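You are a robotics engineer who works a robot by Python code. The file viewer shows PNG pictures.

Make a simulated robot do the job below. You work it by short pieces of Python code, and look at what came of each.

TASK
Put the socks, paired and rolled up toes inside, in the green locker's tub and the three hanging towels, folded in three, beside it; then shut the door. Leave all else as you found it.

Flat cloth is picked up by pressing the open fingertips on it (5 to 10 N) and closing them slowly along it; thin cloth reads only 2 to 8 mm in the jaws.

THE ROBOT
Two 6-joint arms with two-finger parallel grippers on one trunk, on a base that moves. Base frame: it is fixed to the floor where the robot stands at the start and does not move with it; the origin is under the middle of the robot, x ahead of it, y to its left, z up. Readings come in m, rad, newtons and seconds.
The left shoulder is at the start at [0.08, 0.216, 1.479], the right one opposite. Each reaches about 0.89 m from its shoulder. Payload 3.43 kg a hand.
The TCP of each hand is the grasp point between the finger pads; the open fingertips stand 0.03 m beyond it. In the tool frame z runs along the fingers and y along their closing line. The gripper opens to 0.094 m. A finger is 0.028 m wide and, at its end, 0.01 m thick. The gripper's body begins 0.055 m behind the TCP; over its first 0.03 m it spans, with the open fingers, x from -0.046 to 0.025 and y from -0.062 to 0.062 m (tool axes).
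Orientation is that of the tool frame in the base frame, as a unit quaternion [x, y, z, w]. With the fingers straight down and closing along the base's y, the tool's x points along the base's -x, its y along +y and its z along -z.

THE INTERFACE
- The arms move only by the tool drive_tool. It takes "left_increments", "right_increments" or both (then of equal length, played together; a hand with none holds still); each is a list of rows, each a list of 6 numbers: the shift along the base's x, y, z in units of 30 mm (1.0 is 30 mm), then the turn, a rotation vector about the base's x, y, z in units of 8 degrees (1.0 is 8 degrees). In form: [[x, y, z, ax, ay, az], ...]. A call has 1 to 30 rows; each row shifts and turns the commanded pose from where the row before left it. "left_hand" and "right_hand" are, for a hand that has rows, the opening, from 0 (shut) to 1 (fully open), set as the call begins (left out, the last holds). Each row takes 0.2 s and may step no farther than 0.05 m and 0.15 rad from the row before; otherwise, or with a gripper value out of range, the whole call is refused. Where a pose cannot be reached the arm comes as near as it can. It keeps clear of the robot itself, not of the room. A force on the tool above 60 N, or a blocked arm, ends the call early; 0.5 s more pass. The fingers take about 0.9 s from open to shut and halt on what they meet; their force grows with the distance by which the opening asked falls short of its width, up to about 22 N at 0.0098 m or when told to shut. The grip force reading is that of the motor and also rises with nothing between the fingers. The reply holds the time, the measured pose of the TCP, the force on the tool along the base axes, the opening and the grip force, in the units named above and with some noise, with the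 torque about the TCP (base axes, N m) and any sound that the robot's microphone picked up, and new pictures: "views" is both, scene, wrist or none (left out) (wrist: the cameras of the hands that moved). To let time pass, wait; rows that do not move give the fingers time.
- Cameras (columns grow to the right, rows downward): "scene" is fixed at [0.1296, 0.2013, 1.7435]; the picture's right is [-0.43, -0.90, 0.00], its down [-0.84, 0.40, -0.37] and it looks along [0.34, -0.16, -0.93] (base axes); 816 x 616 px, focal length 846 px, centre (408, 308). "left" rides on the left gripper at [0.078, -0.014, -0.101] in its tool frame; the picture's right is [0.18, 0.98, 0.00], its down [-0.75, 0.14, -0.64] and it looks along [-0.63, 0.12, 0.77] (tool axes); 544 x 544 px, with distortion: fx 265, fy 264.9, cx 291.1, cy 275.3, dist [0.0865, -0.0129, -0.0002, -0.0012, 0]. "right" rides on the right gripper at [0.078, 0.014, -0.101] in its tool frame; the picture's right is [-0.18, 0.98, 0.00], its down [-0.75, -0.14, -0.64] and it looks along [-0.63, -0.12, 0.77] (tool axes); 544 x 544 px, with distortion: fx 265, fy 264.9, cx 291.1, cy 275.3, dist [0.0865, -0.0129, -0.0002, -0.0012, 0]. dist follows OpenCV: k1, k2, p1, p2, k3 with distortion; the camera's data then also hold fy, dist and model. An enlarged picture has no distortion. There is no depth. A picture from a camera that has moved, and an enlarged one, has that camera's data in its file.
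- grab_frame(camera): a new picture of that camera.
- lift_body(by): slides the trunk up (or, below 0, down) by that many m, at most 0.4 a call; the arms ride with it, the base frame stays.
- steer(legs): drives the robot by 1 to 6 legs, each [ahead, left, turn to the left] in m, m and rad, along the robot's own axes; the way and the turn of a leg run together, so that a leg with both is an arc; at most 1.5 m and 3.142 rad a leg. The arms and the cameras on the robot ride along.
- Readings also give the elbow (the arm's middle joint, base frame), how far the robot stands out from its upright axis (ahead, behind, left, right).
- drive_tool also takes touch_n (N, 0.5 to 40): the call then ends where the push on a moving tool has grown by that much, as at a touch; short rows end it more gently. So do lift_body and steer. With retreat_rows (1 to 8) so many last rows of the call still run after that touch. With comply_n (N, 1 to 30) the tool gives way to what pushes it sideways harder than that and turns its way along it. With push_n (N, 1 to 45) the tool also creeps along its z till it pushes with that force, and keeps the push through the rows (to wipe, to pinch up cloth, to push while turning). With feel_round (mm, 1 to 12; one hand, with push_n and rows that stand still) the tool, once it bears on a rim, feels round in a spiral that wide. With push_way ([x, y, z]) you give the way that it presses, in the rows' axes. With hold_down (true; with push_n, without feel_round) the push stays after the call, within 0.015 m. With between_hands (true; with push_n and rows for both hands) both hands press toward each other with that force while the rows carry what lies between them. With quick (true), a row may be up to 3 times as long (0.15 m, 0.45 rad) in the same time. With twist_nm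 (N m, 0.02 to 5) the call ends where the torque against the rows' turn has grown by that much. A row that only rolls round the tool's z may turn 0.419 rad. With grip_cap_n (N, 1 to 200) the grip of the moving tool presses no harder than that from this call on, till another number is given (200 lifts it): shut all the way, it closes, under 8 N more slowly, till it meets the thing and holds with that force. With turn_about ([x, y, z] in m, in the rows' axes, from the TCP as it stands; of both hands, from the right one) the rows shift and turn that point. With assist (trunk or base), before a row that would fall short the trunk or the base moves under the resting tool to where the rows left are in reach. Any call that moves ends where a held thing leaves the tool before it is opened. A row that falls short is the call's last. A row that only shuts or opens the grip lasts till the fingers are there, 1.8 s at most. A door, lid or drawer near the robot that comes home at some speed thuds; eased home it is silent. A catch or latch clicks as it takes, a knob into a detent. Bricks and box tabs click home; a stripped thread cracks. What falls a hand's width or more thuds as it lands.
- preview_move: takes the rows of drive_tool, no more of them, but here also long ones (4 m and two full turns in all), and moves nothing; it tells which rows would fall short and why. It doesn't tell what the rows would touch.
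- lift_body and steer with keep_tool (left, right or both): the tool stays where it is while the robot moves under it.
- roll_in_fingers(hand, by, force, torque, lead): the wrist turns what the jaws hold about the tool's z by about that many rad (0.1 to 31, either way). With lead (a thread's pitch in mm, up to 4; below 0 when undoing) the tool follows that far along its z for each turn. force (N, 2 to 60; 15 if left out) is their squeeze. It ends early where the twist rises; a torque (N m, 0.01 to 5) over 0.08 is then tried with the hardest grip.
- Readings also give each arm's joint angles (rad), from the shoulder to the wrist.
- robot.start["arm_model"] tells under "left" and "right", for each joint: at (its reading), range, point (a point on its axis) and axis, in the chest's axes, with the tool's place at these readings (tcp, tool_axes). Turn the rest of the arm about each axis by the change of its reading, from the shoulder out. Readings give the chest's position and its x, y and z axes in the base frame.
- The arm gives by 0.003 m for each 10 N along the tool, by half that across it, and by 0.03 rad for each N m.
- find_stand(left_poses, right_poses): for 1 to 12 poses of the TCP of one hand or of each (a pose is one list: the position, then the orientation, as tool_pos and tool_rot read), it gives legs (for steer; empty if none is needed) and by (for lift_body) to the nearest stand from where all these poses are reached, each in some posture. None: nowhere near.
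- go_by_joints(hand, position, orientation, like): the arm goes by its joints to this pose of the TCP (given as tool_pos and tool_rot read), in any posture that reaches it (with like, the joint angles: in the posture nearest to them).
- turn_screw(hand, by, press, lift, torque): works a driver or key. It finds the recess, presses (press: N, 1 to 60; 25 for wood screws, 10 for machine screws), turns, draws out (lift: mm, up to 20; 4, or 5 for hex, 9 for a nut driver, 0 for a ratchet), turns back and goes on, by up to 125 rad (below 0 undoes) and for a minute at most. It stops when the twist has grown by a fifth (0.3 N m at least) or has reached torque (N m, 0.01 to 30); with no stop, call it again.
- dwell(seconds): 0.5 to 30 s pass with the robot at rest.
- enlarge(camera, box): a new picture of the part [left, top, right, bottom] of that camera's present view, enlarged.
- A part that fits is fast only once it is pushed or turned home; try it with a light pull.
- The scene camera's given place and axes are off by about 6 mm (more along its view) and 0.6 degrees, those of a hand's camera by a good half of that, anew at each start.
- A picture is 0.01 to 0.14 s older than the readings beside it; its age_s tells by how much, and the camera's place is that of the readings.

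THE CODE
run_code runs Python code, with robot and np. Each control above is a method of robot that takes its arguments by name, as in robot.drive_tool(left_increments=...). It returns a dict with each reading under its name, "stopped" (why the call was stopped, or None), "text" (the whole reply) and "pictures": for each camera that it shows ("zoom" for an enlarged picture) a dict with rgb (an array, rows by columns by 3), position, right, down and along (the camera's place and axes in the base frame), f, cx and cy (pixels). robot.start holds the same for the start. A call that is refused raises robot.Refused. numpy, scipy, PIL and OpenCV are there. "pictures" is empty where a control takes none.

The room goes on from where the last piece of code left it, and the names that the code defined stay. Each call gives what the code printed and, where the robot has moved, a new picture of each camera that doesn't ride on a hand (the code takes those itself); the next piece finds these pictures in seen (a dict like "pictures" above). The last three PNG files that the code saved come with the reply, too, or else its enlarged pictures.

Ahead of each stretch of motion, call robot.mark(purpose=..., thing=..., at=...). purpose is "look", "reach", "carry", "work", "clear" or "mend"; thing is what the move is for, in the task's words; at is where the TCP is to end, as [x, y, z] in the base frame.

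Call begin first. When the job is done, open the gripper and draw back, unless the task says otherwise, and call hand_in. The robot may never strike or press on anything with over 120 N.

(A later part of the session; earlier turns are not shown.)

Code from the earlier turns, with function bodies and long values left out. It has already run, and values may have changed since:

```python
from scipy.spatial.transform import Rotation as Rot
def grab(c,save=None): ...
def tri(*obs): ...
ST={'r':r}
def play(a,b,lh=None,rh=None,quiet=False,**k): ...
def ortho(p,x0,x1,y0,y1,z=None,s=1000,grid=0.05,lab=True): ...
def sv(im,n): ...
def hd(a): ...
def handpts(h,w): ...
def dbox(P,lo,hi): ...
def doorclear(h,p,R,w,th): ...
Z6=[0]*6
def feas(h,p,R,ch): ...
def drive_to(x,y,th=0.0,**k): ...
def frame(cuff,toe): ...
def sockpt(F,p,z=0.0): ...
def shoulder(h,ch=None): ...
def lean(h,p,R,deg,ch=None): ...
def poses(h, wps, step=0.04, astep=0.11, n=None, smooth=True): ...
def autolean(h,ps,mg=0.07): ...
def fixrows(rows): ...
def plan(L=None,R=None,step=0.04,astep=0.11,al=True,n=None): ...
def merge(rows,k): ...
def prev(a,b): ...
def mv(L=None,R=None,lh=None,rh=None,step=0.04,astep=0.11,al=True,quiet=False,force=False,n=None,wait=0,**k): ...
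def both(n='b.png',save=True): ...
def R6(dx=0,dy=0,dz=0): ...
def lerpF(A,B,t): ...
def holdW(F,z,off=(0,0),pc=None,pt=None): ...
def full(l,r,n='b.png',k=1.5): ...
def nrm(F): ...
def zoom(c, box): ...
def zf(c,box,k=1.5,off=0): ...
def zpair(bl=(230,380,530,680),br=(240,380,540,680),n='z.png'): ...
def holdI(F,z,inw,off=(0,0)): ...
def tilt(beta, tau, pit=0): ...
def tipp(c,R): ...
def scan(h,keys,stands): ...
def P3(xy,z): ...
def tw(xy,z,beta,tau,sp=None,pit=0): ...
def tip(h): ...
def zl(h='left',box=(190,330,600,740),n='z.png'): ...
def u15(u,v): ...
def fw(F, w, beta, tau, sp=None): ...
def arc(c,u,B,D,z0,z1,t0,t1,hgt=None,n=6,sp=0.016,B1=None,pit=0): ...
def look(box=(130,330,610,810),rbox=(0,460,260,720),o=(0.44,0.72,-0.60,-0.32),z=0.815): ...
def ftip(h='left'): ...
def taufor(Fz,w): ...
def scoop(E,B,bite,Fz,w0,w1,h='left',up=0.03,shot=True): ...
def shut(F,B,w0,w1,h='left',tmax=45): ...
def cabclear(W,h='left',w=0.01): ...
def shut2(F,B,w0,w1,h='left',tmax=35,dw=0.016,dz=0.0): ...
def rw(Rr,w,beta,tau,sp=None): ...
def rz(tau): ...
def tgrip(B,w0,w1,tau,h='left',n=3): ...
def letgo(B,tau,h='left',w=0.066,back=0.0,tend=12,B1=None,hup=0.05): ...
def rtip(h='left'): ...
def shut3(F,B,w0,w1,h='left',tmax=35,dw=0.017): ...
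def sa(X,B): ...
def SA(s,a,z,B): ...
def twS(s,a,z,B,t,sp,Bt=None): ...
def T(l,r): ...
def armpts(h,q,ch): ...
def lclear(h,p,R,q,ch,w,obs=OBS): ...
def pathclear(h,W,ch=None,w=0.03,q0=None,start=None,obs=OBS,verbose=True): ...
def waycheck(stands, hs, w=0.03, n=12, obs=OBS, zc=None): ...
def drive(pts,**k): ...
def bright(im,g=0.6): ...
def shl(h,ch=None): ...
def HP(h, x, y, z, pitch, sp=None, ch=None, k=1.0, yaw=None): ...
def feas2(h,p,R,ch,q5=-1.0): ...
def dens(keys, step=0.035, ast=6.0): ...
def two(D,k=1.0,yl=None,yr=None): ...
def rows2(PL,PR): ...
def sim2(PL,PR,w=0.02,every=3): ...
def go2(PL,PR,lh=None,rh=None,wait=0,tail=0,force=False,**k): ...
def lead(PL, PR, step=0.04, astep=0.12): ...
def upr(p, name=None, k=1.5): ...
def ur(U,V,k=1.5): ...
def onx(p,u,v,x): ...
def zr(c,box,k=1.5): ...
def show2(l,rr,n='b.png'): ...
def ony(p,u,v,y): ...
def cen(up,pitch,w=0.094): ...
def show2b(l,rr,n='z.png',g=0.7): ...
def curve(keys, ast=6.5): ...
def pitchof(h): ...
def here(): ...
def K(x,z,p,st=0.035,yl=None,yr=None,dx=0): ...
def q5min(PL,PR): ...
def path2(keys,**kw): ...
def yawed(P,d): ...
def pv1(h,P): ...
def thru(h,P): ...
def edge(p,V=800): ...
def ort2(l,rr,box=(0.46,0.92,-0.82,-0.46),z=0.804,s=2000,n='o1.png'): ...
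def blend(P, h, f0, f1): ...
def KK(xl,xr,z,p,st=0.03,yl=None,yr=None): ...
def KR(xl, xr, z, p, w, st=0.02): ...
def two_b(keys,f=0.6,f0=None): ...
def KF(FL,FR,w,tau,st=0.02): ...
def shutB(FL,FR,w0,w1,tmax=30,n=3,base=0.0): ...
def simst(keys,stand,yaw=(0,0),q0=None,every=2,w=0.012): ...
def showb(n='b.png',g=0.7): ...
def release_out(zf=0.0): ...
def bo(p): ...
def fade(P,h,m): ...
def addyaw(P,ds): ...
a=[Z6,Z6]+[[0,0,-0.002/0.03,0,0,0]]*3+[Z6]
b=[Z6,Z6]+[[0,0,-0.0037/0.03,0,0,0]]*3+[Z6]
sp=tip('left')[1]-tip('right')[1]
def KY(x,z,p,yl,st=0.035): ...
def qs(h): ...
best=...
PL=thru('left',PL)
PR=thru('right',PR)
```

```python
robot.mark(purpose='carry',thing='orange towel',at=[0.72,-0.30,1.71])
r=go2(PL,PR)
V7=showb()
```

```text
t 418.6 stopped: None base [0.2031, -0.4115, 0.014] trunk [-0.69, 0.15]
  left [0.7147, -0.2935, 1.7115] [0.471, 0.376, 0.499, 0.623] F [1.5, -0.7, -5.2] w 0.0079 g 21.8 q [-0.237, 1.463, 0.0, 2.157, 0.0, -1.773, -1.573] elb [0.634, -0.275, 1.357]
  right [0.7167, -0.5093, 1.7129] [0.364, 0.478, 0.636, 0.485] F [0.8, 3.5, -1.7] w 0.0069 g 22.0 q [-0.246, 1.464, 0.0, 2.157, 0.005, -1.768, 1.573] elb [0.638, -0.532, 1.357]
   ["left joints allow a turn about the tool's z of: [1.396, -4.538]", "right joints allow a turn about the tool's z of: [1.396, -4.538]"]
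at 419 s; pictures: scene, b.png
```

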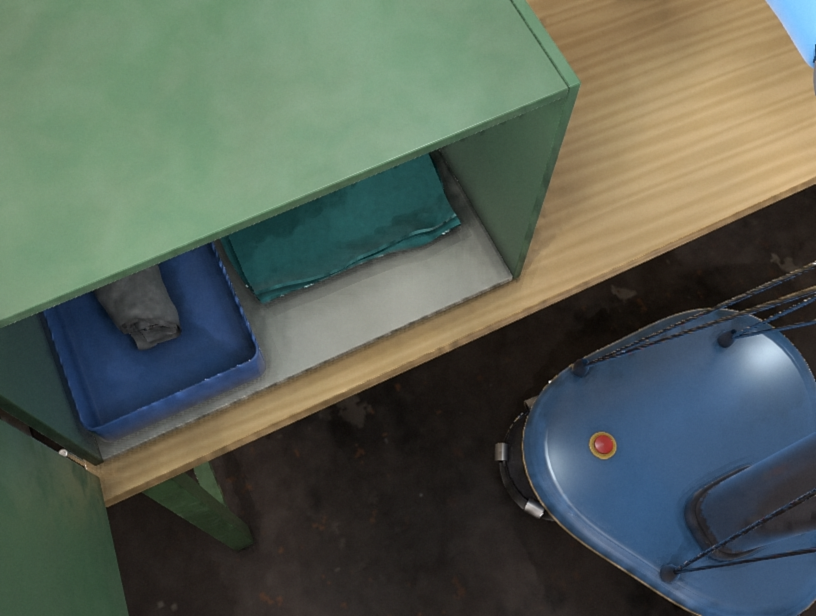

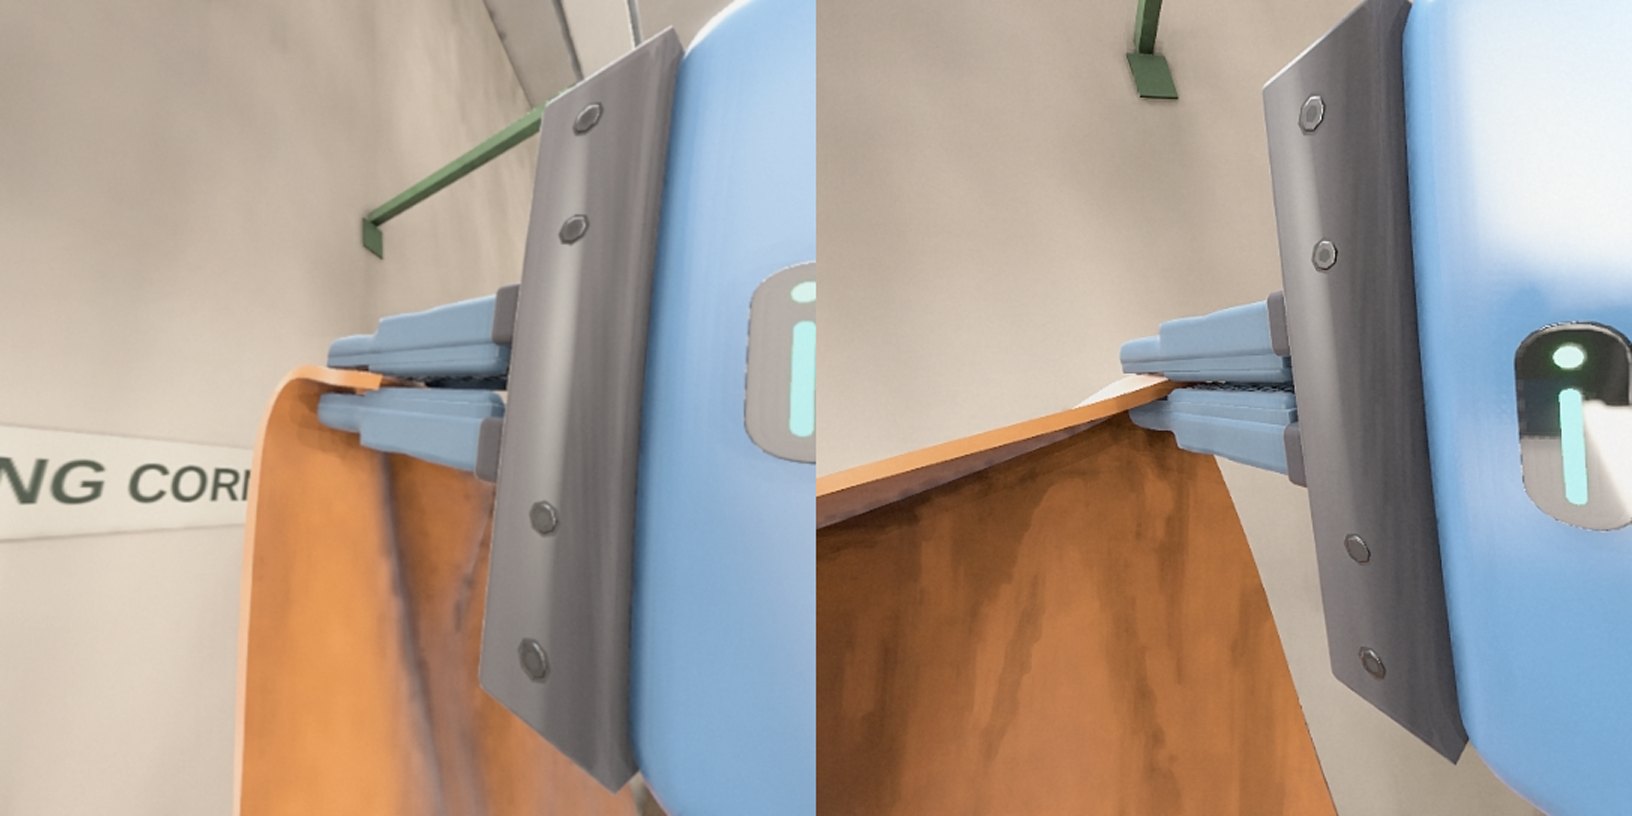

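```python
print(tri((V7[0],*ur(372,222)),(V7[1],*ur(1148-816,58))))
for V in (450,600,800): print(np.round(ony(V7[0],*ur(250-(V-450)*0.035,V),-0.277),3))
YL,YR=-0.300,-0.511
keys=[here(),K(0.80,1.55,93),K(0.86,1.41,82),K(0.878,1.365,80,0.025)]
PL,PR=two(curve(keys));sim2(PL,PR,0.01,3)
keys2=[keys[-1],K(0.866,1.325,82,0.025),K(0.78,1.235,91),K(0.675,1.12,94),K(0.585,1.035,82),K(0.535,0.985,66,0.03)]
PL2,PR2=two(curve(keys2));sim2(PL+PL2,PR+PR2,0.01,2)
print(prev(*rows2(PL+PL2,PR+PR2)))
```

```text
(array([ 1.108 , -0.7263,  2.2591]), [0.0036, 0.0036])
[ 0.766 -0.277  1.693]
[ 0.76  -0.277  1.649]
[ 0.754 -0.277  1.609]
0  [ 0.752 -0.3    1.688] e0.000 m0.22 j5 dq0.07 c0.142 [-0.   -1.79] [ 0.754 -0.504  1.689] e0.000 m0.21 j5 dq0.07 c0.385 [-0.   -1.79] hh 0.094 zmin 1.573
3  [ 0.784 -0.3    1.594] e0.000 m0.22 j5 dq0.07 c0.106 [-0.   -1.78] [ 0.784 -0.51   1.594] e0.000 m0.21 j5 dq0.07 c0.377 [-0.  -1.8] hh 0.096 zmin 1.513
6  [ 0.821 -0.3    1.499] e0.000 m0.27 j3 dq0.07 c0.073 [-0.   -1.71] [ 0.821 -0.511  1.499] e0.000 m0.26 j3 dq0.07 c0.382 [-0.   -1.73] hh 0.093 zmin 1.439
9  [ 0.86  -0.3    1.409] e0.000 m0.34 j3 dq0.05 c0.056 [-0.   -1.59] [ 0.86  -0.511  1.409] e0.000 m0.32 j3 dq0.05 c0.394 [-0.   -1.61] hh 0.088 zmin 1.360
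11  [ 0.878 -0.3    1.365] e0.000 m0.38 j3 dq0.05 c0.050 [-0.  -1.5] [ 0.878 -0.511  1.365] e0.000 m0.36 j3 dq0.05 c0.374 [-0.   -1.51] hh 0.086 zmin 1.319
0  [ 0.752 -0.3    1.688] e0.000 m0.22 j5 dq0.07 c0.142 [-0.   -1.79] [ 0.754 -0.504  1.689] e0.000 m0.21 j5 dq0.07 c0.385 [-0.   -1.79] hh 0.094 zmin 1.573
2  [ 0.773 -0.3    1.625] e0.000 m0.21 j5 dq0.07 c0.119 [-0.   -1.79] [ 0.773 -0.509  1.625] e0.000 m0.20 j5 dq0.07 c0.378 [-0.   -1.81] hh 0.096 zmin 1.533
4  [ 0.795 -0.3    1.562] e0.000 m0.24 j5 dq0.07 c0.093 [-0.   -1.77] [ 0.795 -0.511  1.563] e0.000 m0.23 j5 dq0.07 c0.377 [-0.   -1.78] hh 0.096 zmin 1.490
6  [ 0.821 -0.3    1.499] e0.000 m0.27 j3 dq0.07 c0.073 [-0.   -1.71] [ 0.821 -0.511  1.499] e0.000 m0.26 j3 dq0.07 c0.382 [-0.   -1.73] hh 0.093 zmin 1.439
8  [ 0.849 -0.3    1.436] e0.000 m0.31 j3 dq0.06 c0.060 [-0.   -1.64] [ 0.849 -0.511  1.436] e0.000 m0.30 j3 dq0.06 c0.390 [-0.   -1.65] hh 0.089 zmin 1.384
10  [ 0.87  -0.3    1.386] e0.000 m0.36 j3 dq0.05 c0.052 [-0.   -1.54] [ 0.87  -0.511  1.386] e0.000 m0.34 j3 dq0.05 c0.385 [-0.   -1.56] hh 0.087 zmin 1.338
12  [ 0.873 -0.3    1.342] e0.000 m0.35 j3 dq0.08 c0.048 [-0.   -1.42] [ 0.873 -0.511  1.342] e0.000 m0.33 j3 dq0.08 c0.362 [-0.   -1.44] hh 0.086 zmin 1.294
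14  [ 0.842 -0.3    1.293] e0.000 m0.25 j3 dq0.13 c0.050 [-0.   -1.23] [ 0.842 -0.511  1.293] e0.000 m0.23 j3 dq0.13 c0.339 [-0.   -1.24] hh 0.090 zmin 1.239
16  [ 0.788 -0.3    1.243] e0.000 m0.14 j3 dq0.15 c0.056 [-0.   -0.95] [ 0.788 -0.511  1.243] e0.000 m0.12 j3 dq0.15 c0.326 [-0.   -0.96] hh 0.097 zmin 1.180
18  [ 0.742 -0.3    1.193] e0.000 m0.10 j3 dq0.13 c0.046 [-0.   -0.69] [ 0.742 -0.511  1.193] e0.000 m0.09 j3 dq0.14 c0.324 [-0.   -0.69] hh 0.103 zmin 1.124
20  [ 0.696 -0.3    1.142] e0.000 m0.12 j3 dq0.13 c0.042 [-0.   -0.42] [ 0.696 -0.511  1.142] e0.000 m0.11 j3 dq0.14 c0.328 [-0.   -0.42] hh 0.109 zmin 1.069
22  [ 0.647 -0.3    1.093] e0.000 m0.15 j3 dq0.09 c0.038 [-0.   -0.23] [ 0.647 -0.511  1.093] e0.000 m0.14 j3 dq0.09 c0.333 [ 0.   -0.22] hh 0.119 zmin 1.024
24  [ 0.596 -0.3    1.046] e0.000 m0.13 j3 dq0.08 c0.032 [-0.   -0.22] [ 0.596 -0.511  1.046] e0.000 m0.12 j3 dq0.08 c0.339 [ 0.01 -0.22] hh 0.129 zmin 0.993
26  [ 0.554 -0.3    1.004] e0.000 m0.09 j3 dq0.09 c0.033 [-0.   -0.34] [ 0.554 -0.511  1.004] e0.000 m0.09 j3 dq0.09 c0.345 [ 0.   -0.33] hh 0.134 zmin 0.969
27  [ 0.535 -0.3    0.985] e0.000 m0.06 j3 dq0.13 c0.036 [-0.   -0.47] [ 0.535 -0.511  0.985] e0.000 m0.06 j3 dq0.13 c0.346 [ 0.   -0.47] hh 0.132 zmin 0.963
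True
at 421 s; pictures: scene
```

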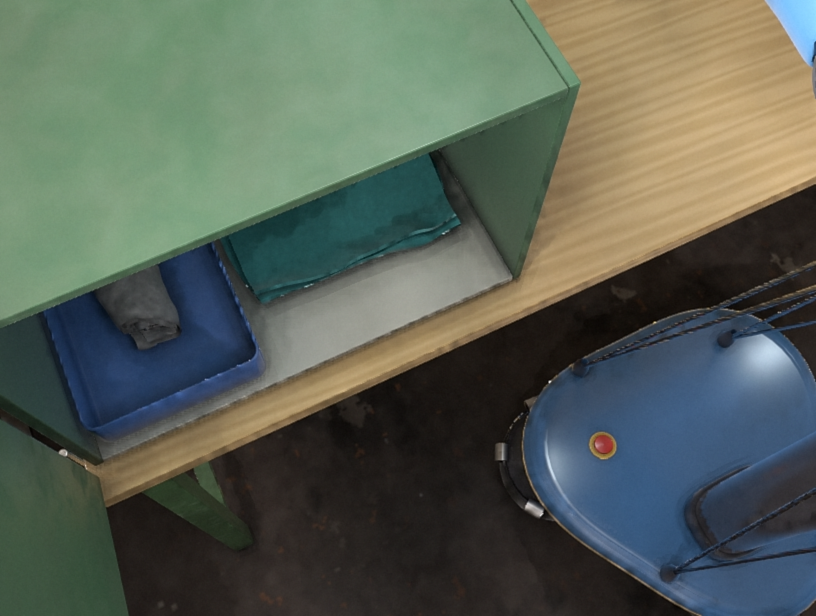

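```python
robot.mark(purpose='carry',thing='orange towel',at=[0.85,-0.30,1.37])
r=go2(PL,PR)
V8=showb()
```

```text
t 423.9 stopped: None base [0.2032, -0.4115, 0.014] trunk [-0.69, 0.15]
  left [0.8506, -0.2953, 1.3695] [0.586, 0.493, 0.415, 0.492] F [-0.3, -2.3, -3.0] w 0.0077 g 22.2 q [-0.192, 0.705, 0.0, 2.183, -0.003, -1.491, -1.571] elb [0.537, -0.241, 1.107]
  right [0.851, -0.516, 1.3694] [0.487, 0.59, 0.496, 0.411] F [0.8, 5.2, 0.9] w 0.0069 g 21.4 q [-0.18, 0.698, 0.0, 2.203, -0.01, -1.499, 1.571] elb [0.542, -0.575, 1.105]
   ["left joints allow a turn about the tool's z of: [1.396, -4.538]", "right joints allow a turn about the tool's z of: [1.396, -4.538]"]
at 424 s; pictures: scene, b.png
```

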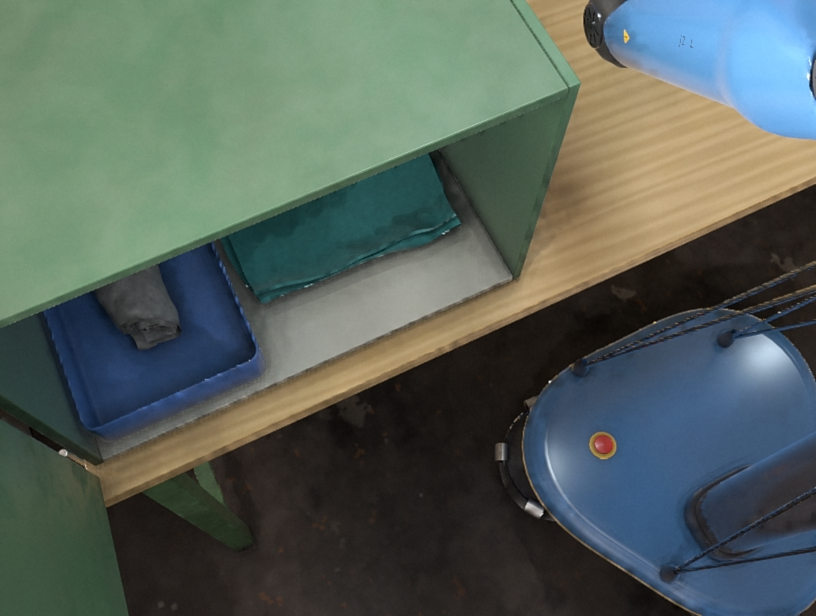

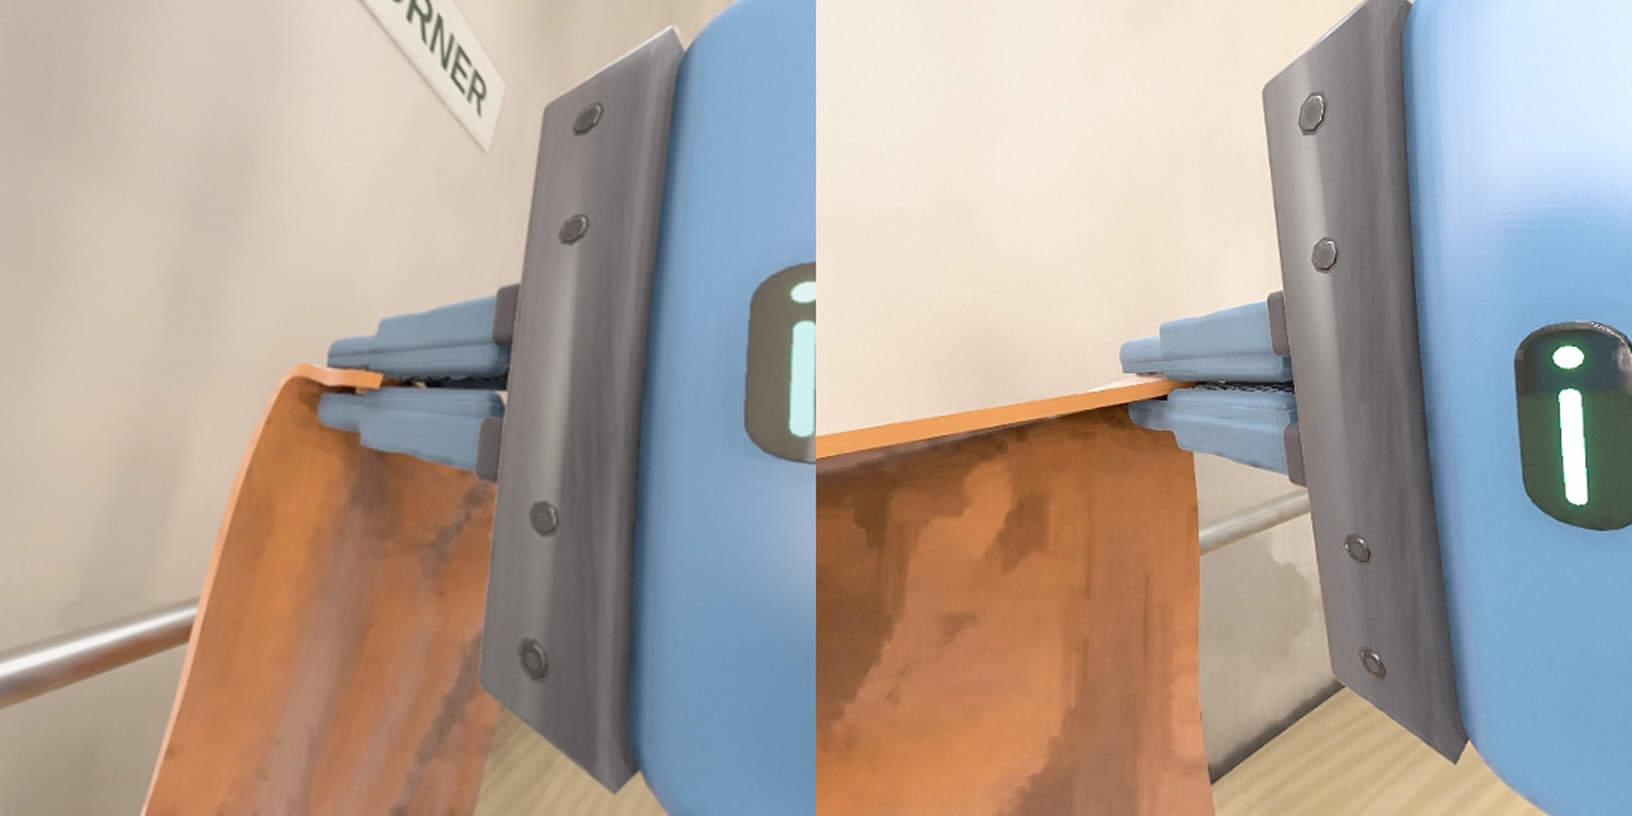

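```python
robot.mark(purpose='work',thing='orange towel',at=[0.51,-0.30,1.0])
keys2=[here(),K(0.866,1.33,82,0.025),K(0.78,1.24,91),K(0.675,1.125,94),K(0.585,1.038,82),K(0.535,0.987,66,0.03)]
PL2,PR2=two(curve(keys2))
r=go2(PL2,PR2)
V9=showb()
ort2(*V9,box=(0.52,0.96,-0.60,-0.22))
```

```text
t 427.6 stopped: None base [0.2032, -0.4115, 0.014] trunk [-0.69, 0.15]
  left [0.5091, -0.2893, 1.0004] [0.692, 0.469, 0.304, 0.456] F [1.6, -10.2, -3.7] w 0.0075 g 21.9 q [-0.4, -0.888, 0.0, 2.515, 0.01, -0.466, -1.574] elb [0.039, -0.099, 1.102]
  right [0.5096, -0.5221, 1.0001] [0.451, 0.706, 0.46, 0.294] F [1.9, 12.0, 1.6] w 0.0067 g 22.2 q [-0.436, -0.895, 0.0, 2.519, -0.044, -0.469, 1.618] elb [0.052, -0.74, 1.103]
   ["left joints allow a turn about the tool's z of: [1.396, -4.538]", "right joints allow a turn about the tool's z of: [1.396, -4.538]"]
at 428 s; pictures: scene, b.png, o1.png
```

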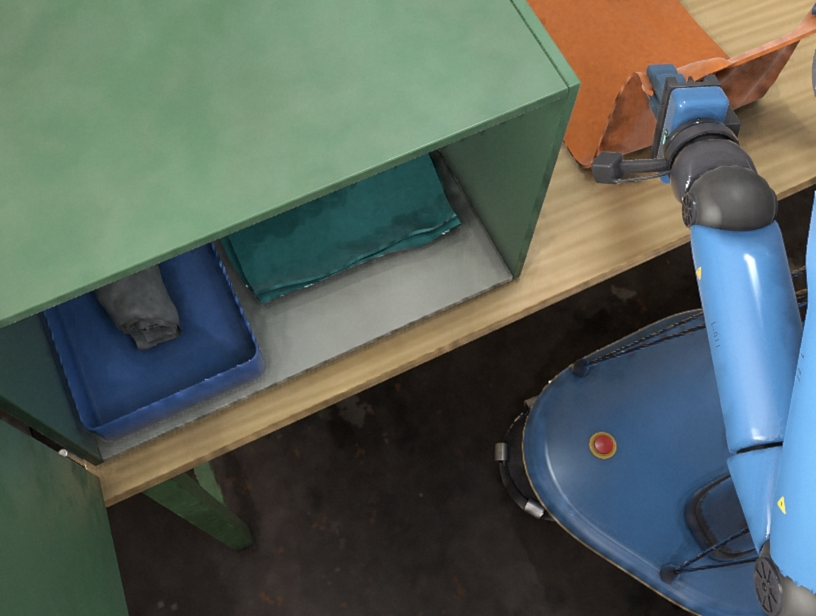

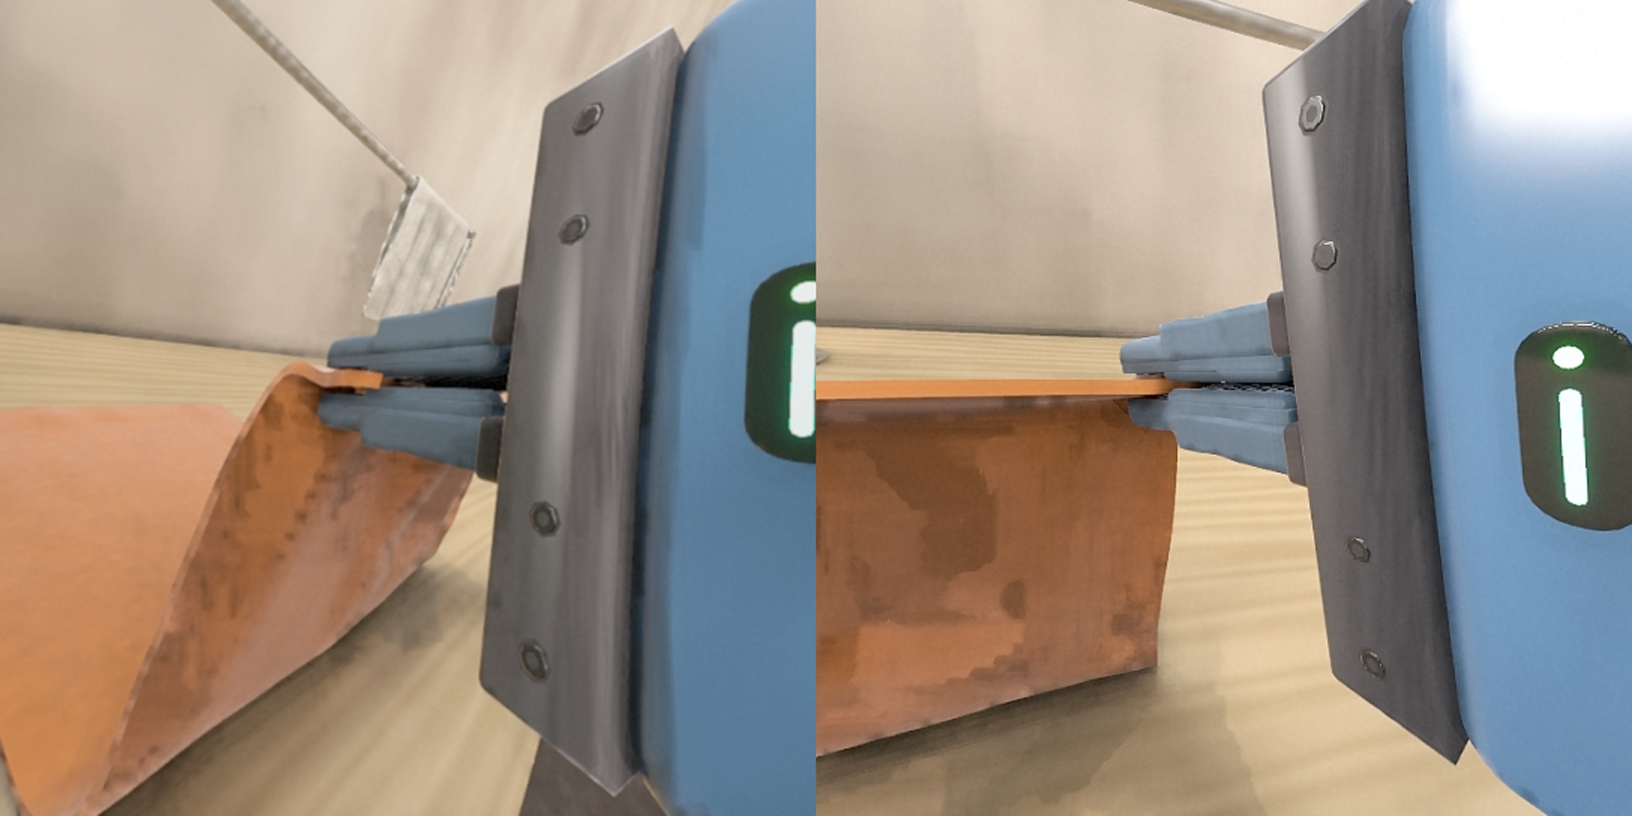

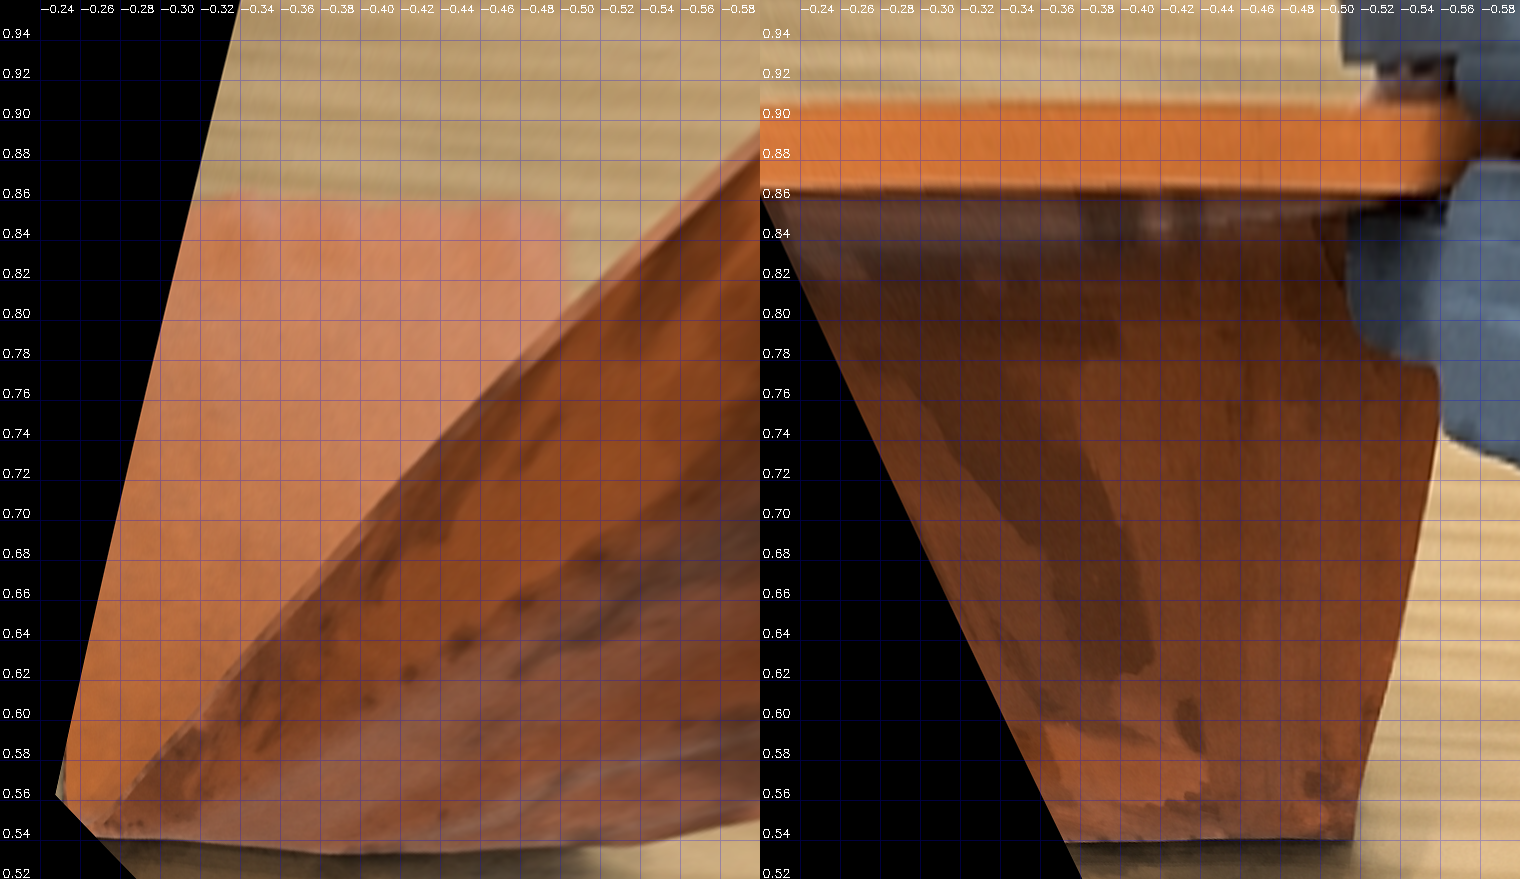

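```python
s=grab('scene');sv(ortho(s,0.44,0.92,-0.60,-0.20,z=0.803,s=2000,grid=0.02),'o1.png')
print(here())
```

```text
(np.float64(0.534574885831039), np.float64(-0.2996871085903699), np.float64(0.9884359635980411), np.float64(0.5345046028845664), np.float64(-0.5105685755090896), np.float64(0.987984431322778), np.float64(66.33875821971858))
at 429 s; pictures: o1.png
```

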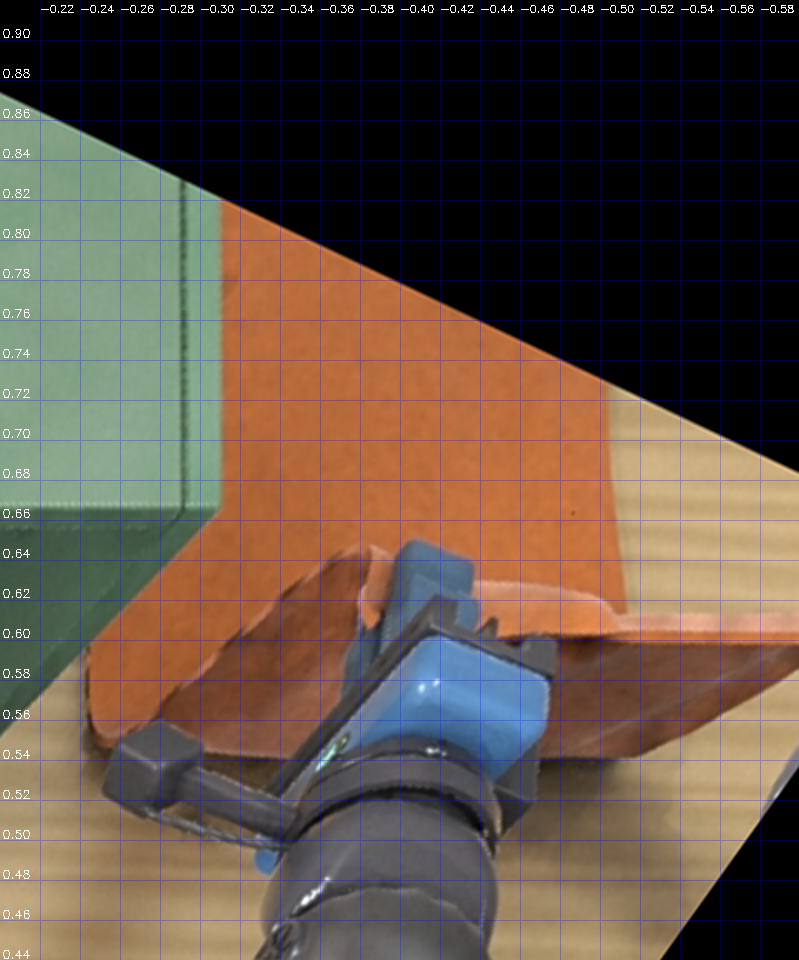

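```python
keys=[here(),K(0.521,0.964,66,0.02,-0.294,-0.498),K(0.546,0.926,52,0.025,-0.284,-0.490),K(0.59,0.883,30,0.025,-0.274,-0.485),K(0.622,0.851,12,0.02,-0.269,-0.484)]
D=curve(keys);PL,PR=two(D);n=len(D)
def blend2(P,h,fs):
    out=[]
    for x,f in zip(P,fs):
        p,R=x[0],x[1];c=p+0.03*R.apply([0,0,1]);s=shl(h);az=np.degrees(np.arctan2(c[1]-s[1],c[0]-s[0]))
        R2=Rot.from_euler('z',-az*f,degrees=True)*R;out.append((tipp(c,R2),R2))
    return out
fs=np.clip((np.arange(n)-1)/(n-2),0,1)*0.85
PL=blend2(PL,'left',fs);PR=blend2(PR,'right',fs)
sim2(PL,PR,0.01,1)
print([round(float(a[0][1]-b[0][1]),3) for a,b in zip(PL,PR)])
print(prev(*rows2(PL,PR)))
```

```text
0  [ 0.523 -0.296  0.973] e0.000 m0.09 j3 dq0.07 c0.037 [-0.   -0.39] [ 0.523 -0.501  0.973] e0.000 m0.09 j3 dq0.06 c0.346 [-0.   -0.41] hh 0.135 zmin 0.950
1  [ 0.523 -0.292  0.956] e0.000 m0.13 j3 dq0.04 c0.035 [-0.01 -0.39] [ 0.523 -0.496  0.956] e0.000 m0.13 j3 dq0.04 c0.342 [-0.   -0.41] hh 0.133 zmin 0.936
2  [ 0.536 -0.287  0.938] e0.000 m0.12 j3 dq0.23 c0.035 [-0.2  -0.62] [ 0.536 -0.492  0.938] e0.000 m0.13 j3 dq0.29 c0.321 [-0.24 -0.65] hh 0.111 zmin 0.925
3  [ 0.549 -0.283  0.922] e0.000 m0.12 j3 dq0.23 c0.035 [-0.19 -0.85] [ 0.549 -0.489  0.922] e0.000 m0.14 j3 dq0.24 c0.303 [-0.25 -0.9 ] hh 0.092 zmin 0.911
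4  [ 0.562 -0.28   0.909] e0.000 m0.14 j3 dq0.19 c0.036 [-0.16 -1.04] [ 0.562 -0.488  0.909] e0.000 m0.17 j3 dq0.20 c0.291 [-0.24 -1.09] hh 0.077 zmin 0.898
5  [ 0.575 -0.277  0.897] e0.000 m0.18 j3 dq0.18 c0.038 [-0.14 -1.23] [ 0.575 -0.486  0.897] e0.000 m0.21 j3 dq0.18 c0.281 [-0.22 -1.27] hh 0.064 zmin 0.888
6  [ 0.588 -0.274  0.885] e0.000 m0.23 j3 dq0.16 c0.041 [-0.11 -1.39] [ 0.588 -0.485  0.885] e0.000 m0.27 j3 dq0.16 c0.274 [-0.19 -1.43] hh 0.055 zmin 0.877
7  [ 0.6   -0.272  0.873] e0.000 m0.30 j3 dq0.14 c0.044 [-0.09 -1.53] [ 0.6   -0.485  0.873] e0.000 m0.34 j3 dq0.13 c0.269 [-0.15 -1.56] hh 0.049 zmin 0.867
8  [ 0.611 -0.27   0.862] e0.000 m0.35 j5 dq0.12 c0.046 [-0.07 -1.65] [ 0.611 -0.484  0.862] e0.000 m0.33 j5 dq0.11 c0.265 [-0.12 -1.67] hh 0.046 zmin 0.857
9  [ 0.622 -0.269  0.851] e0.000 m0.25 j5 dq0.10 c0.047 [-0.04 -1.75] [ 0.622 -0.484  0.851] e0.000 m0.24 j5 dq0.10 c0.264 [-0.08 -1.76] hh 0.045 zmin 0.848
[0.229, 0.227, 0.223, 0.221, 0.218, 0.217, 0.216, 0.215, 0.215, 0.216]
True
at 429 s; pictures: scene
```

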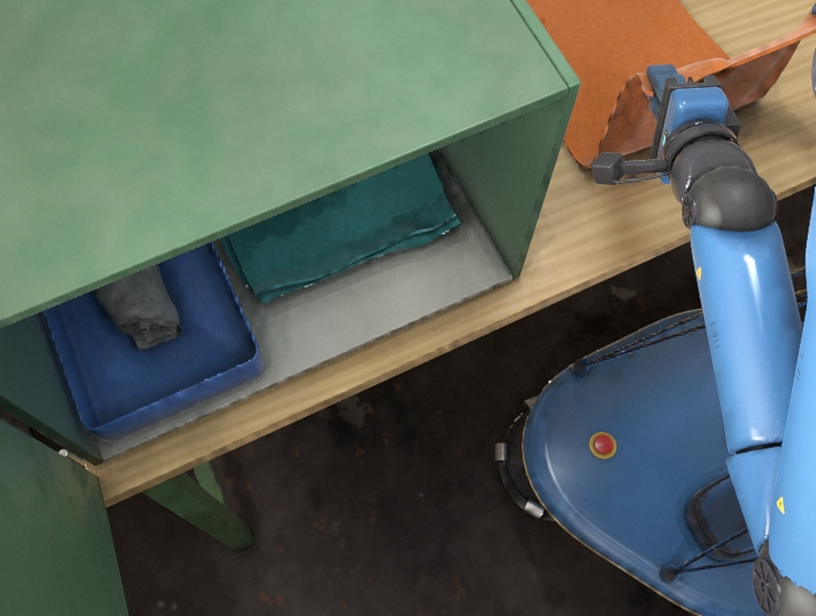

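```python
robot.mark(purpose='work',thing='orange towel',at=[0.65,-0.268,0.847])
r=go2(PL,PR)
V10=showb()
ort2(*V10,box=(0.46,0.90,-0.58,-0.20))
s=grab('scene');sv(ortho(s,0.44,0.84,-0.60,-0.20,z=0.806,s=2000,grid=0.02),'o2.png')
```

```text
t 431.8 stopped: None base [0.2032, -0.4115, 0.014] trunk [-0.69, 0.15]
  left [0.6142, -0.2686, 0.8803] [0.716, 0.691, 0.069, 0.073] F [-1.1, -1.5, -3.9] w 0.0072 g 22.3 q [-0.255, -0.11, 0.0, 2.072, -0.038, -1.765, -1.382] elb [0.275, -0.195, 0.995]
  right [0.6147, -0.4849, 0.8805] [0.682, 0.724, 0.077, 0.069] F [-1.0, 4.6, -0.1] w 0.0063 g 21.9 q [-0.431, -0.07, 0.0, 2.03, -0.075, -1.768, 1.937] elb [0.296, -0.622, 0.995]
   ["left joints allow a turn about the tool's z of: [1.571, -4.363]", "right joints allow a turn about the tool's z of: [1.047, -4.887]"]
at 432 s; pictures: scene, b.png, o1.png, o2.png
```

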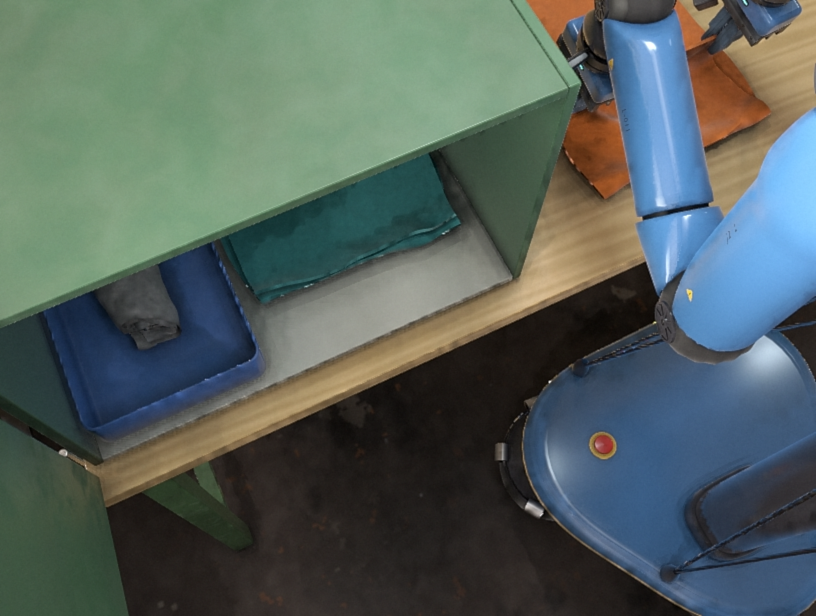

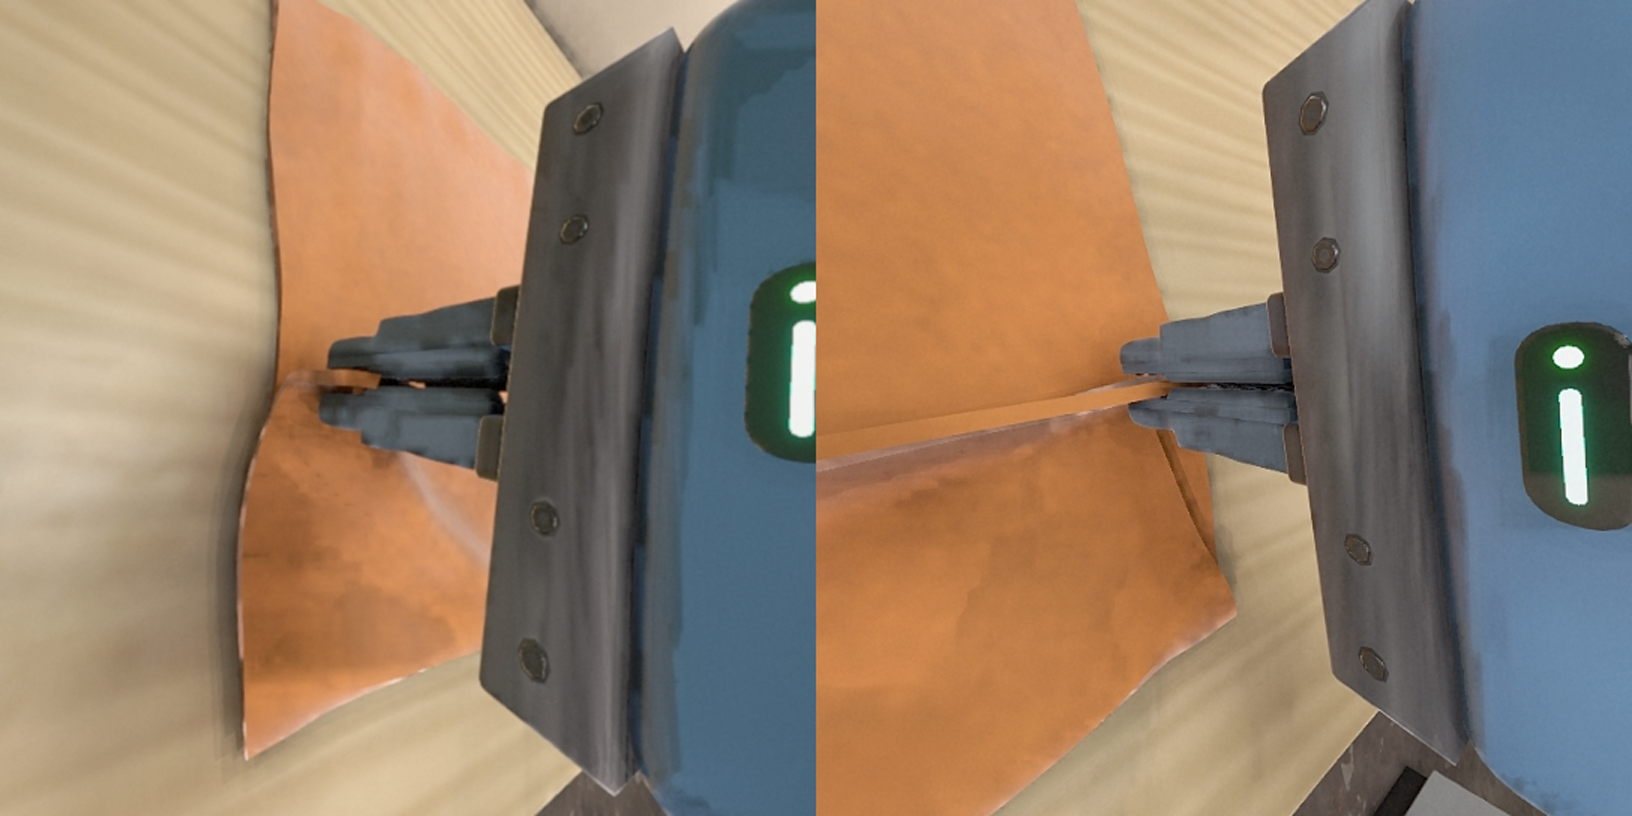

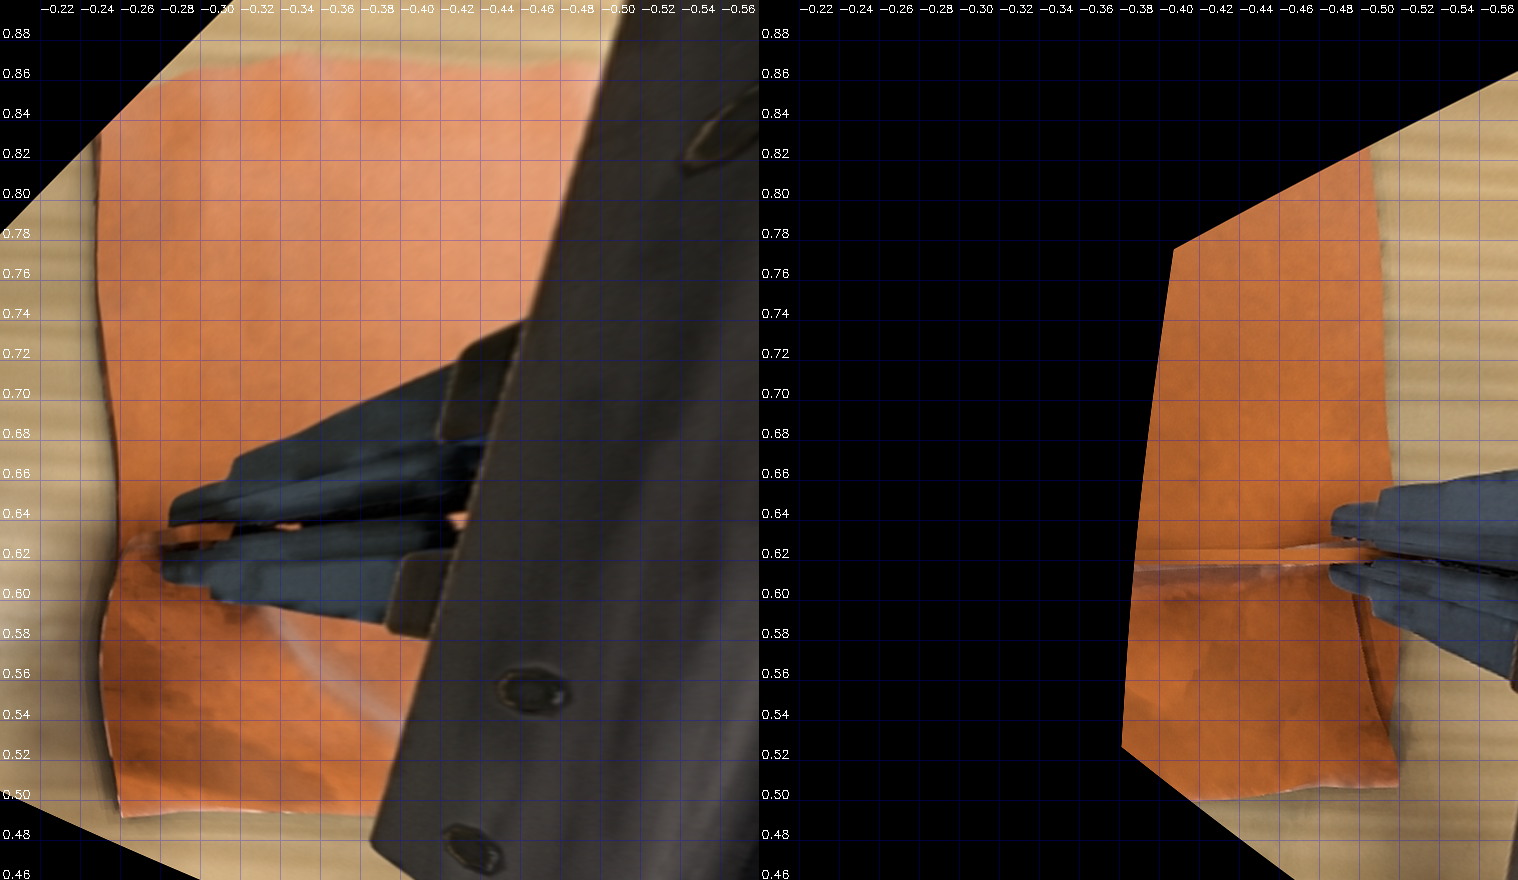

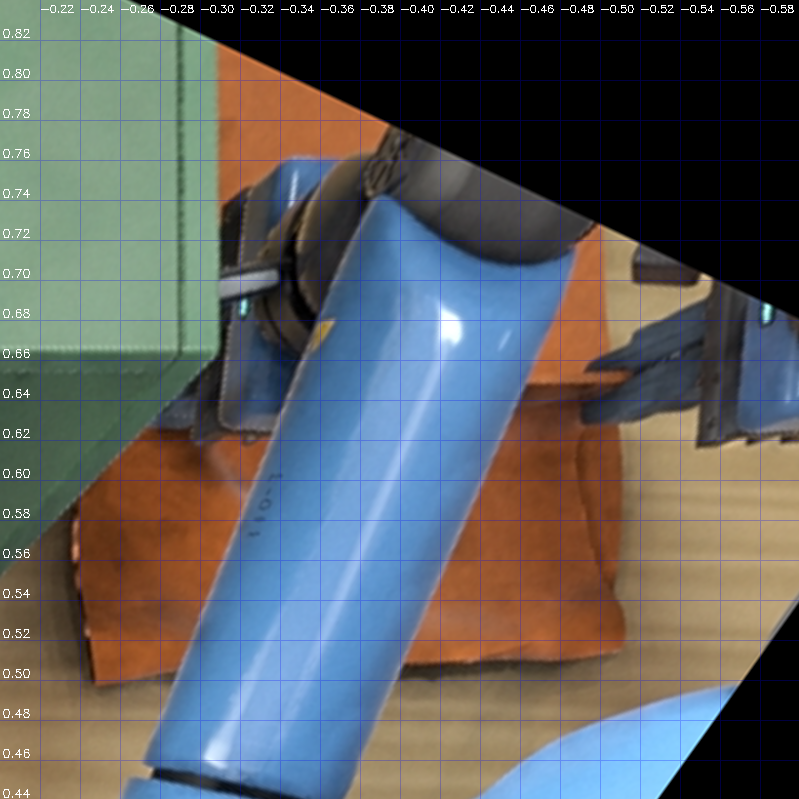

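```python
YL,YR=-0.274,-0.493
keys=[here(),KK(0.645,0.641,0.829,0,0.015),KK(0.658,0.652,0.817,-6,0.012)]
PL,PR=two_b(keys,1.0,0.85)
sim2(PL,PR,0.01,1)
r=go2(PL,PR)
keys=[here(),KK(0.678,0.672,0.816,-6,0.012),KK(0.708,0.702,0.816,-5,0.015),KK(0.745,0.742,0.842,1,0.025,-0.274,-0.489),KK(0.785,0.785,0.875,8,0.03,-0.274,-0.487)]
PL,PR=two(curve(keys),k=0)
sim2(PL,PR,0.05,2)
if not r['stopped']:
    robot.mark(purpose='reach',thing='orange towel far hem',at=[0.86,-0.272,0.836])
    r=go2(PL,PR,0.05/0.094,0.05/0.094,wait=1)
V11=showb()
ort2(*V11,box=(0.46,0.92,-0.58,-0.20))
s=grab('scene');sv(ortho(s,0.44,0.84,-0.60,-0.20,z=0.806,s=2000,grid=0.02),'o2.png')
```

```text
0  [ 0.631 -0.272  0.841] e0.000 m0.18 j5 dq0.11 c0.051 [-0.02 -1.83] [ 0.63  -0.49   0.841] e0.000 m0.18 j5 dq0.09 c0.269 [-0.04 -1.83] hh 0.047 zmin 0.840
1  [ 0.641 -0.274  0.832] e0.000 m0.13 j5 dq0.11 c0.053 [-0.01 -1.87] [ 0.638 -0.493  0.832] e0.000 m0.14 j5 dq0.09 c0.272 [-0.01 -1.87] hh 0.048 zmin 0.832
2  [ 0.65  -0.274  0.824] e0.000 m0.10 j5 dq0.10 c0.054 [ 0.01 -1.91] [ 0.645 -0.493  0.824] e0.000 m0.11 j5 dq0.10 c0.272 [ 0.01 -1.9 ] hh 0.048 zmin 0.824
3  [ 0.658 -0.274  0.817] e0.000 m0.08 j5 dq0.10 c0.054 [ 0.02 -1.92] [ 0.652 -0.493  0.817] e0.000 m0.09 j5 dq0.09 c0.273 [ 0.04 -1.92] hh 0.049 zmin 0.815
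t 433.1 stopped: None base [0.2032, -0.4115, 0.014] trunk [-0.69, 0.15]
  left [0.6629, -0.2739, 0.8459] [0.706, 0.706, -0.037, -0.038] F [-2.2, -4.2, -3.8] w 0.0072 g 22.1 q [-0.209, 0.166, 0.0, 1.656, 0.021, -1.925, -1.374] elb [0.373, -0.214, 1.007]
  right [0.6562, -0.4933, 0.8457] [0.707, 0.706, -0.038, -0.036] F [-1.8, 4.7, -0.8] w 0.006 g 21.8 q [-0.312, 0.166, 0.0, 1.656, 0.035, -1.92, 1.911] elb [0.377, -0.596, 1.007]
   ["left joints allow a turn about the tool's z of: [1.571, -4.363]", "right joints allow a turn about the tool's z of: [1.047, -4.887]"]
0  [ 0.67  -0.274  0.816] e0.000 m0.09 j5 dq0.03 c0.054 [ 0.02 -1.92] [ 0.664 -0.493  0.816] e0.000 m0.10 j5 dq0.04 c0.273 [ 0.03 -1.91] hh 0.049 zmin 0.812
2  [ 0.694 -0.274  0.816] e0.000 m0.12 j5 dq0.04 c0.052 [ 0.02 -1.89] [ 0.688 -0.493  0.816] e0.000 m0.12 j5 dq0.04 c0.273 [ 0.03 -1.88] hh 0.049 zmin 0.813
4  [ 0.726 -0.274  0.826] e0.000 m0.17 j5 dq0.02 c0.048 [ 0.01 -1.84] [ 0.721 -0.491  0.826] e0.000 m0.17 j5 dq0.03 c0.271 [ 0.01 -1.84] hh 0.047 zmin 0.824
6  [ 0.764 -0.274  0.857] e0.000 m0.20 j5 dq0.02 c0.047 [-0.01 -1.8 ] [ 0.763 -0.488  0.857] e0.000 m0.21 j5 dq0.03 c0.268 [-0.02 -1.8 ] hh 0.044 zmin 0.855
7  [ 0.785 -0.274  0.875] e0.000 m0.23 j5 dq0.03 c0.047 [-0.02 -1.78] [ 0.785 -0.487  0.875] e0.000 m0.24 j5 dq0.03 c0.267 [-0.04 -1.77] hh 0.043 zmin 0.870
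t 436.8 stopped: None base [0.2032, -0.4115, 0.014] trunk [-0.69, 0.15]
  left [0.7801, -0.2747, 0.9046] [0.705, 0.706, 0.047, 0.05] F [-1.6, 0.6, -3.6] w 0.0505 g 0.1 q [-0.182, 0.379, 0.0, 1.536, -0.021, -1.778, -1.412] elb [0.444, -0.223, 1.036]
  right [0.7801, -0.4868, 0.9054] [0.705, 0.706, 0.047, 0.05] F [-0.6, 2.9, -0.6] w 0.0498 g 0.1 q [-0.276, 0.398, 0.0, 1.51, -0.044, -1.775, 1.85] elb [0.453, -0.576, 1.039]
   ["left joints allow a turn about the tool's z of: [1.571, -4.363]", "right joints allow a turn about the tool's z of: [1.047, -4.712]"]
at 437 s; pictures: scene, b.png, o1.png, o2.png
```

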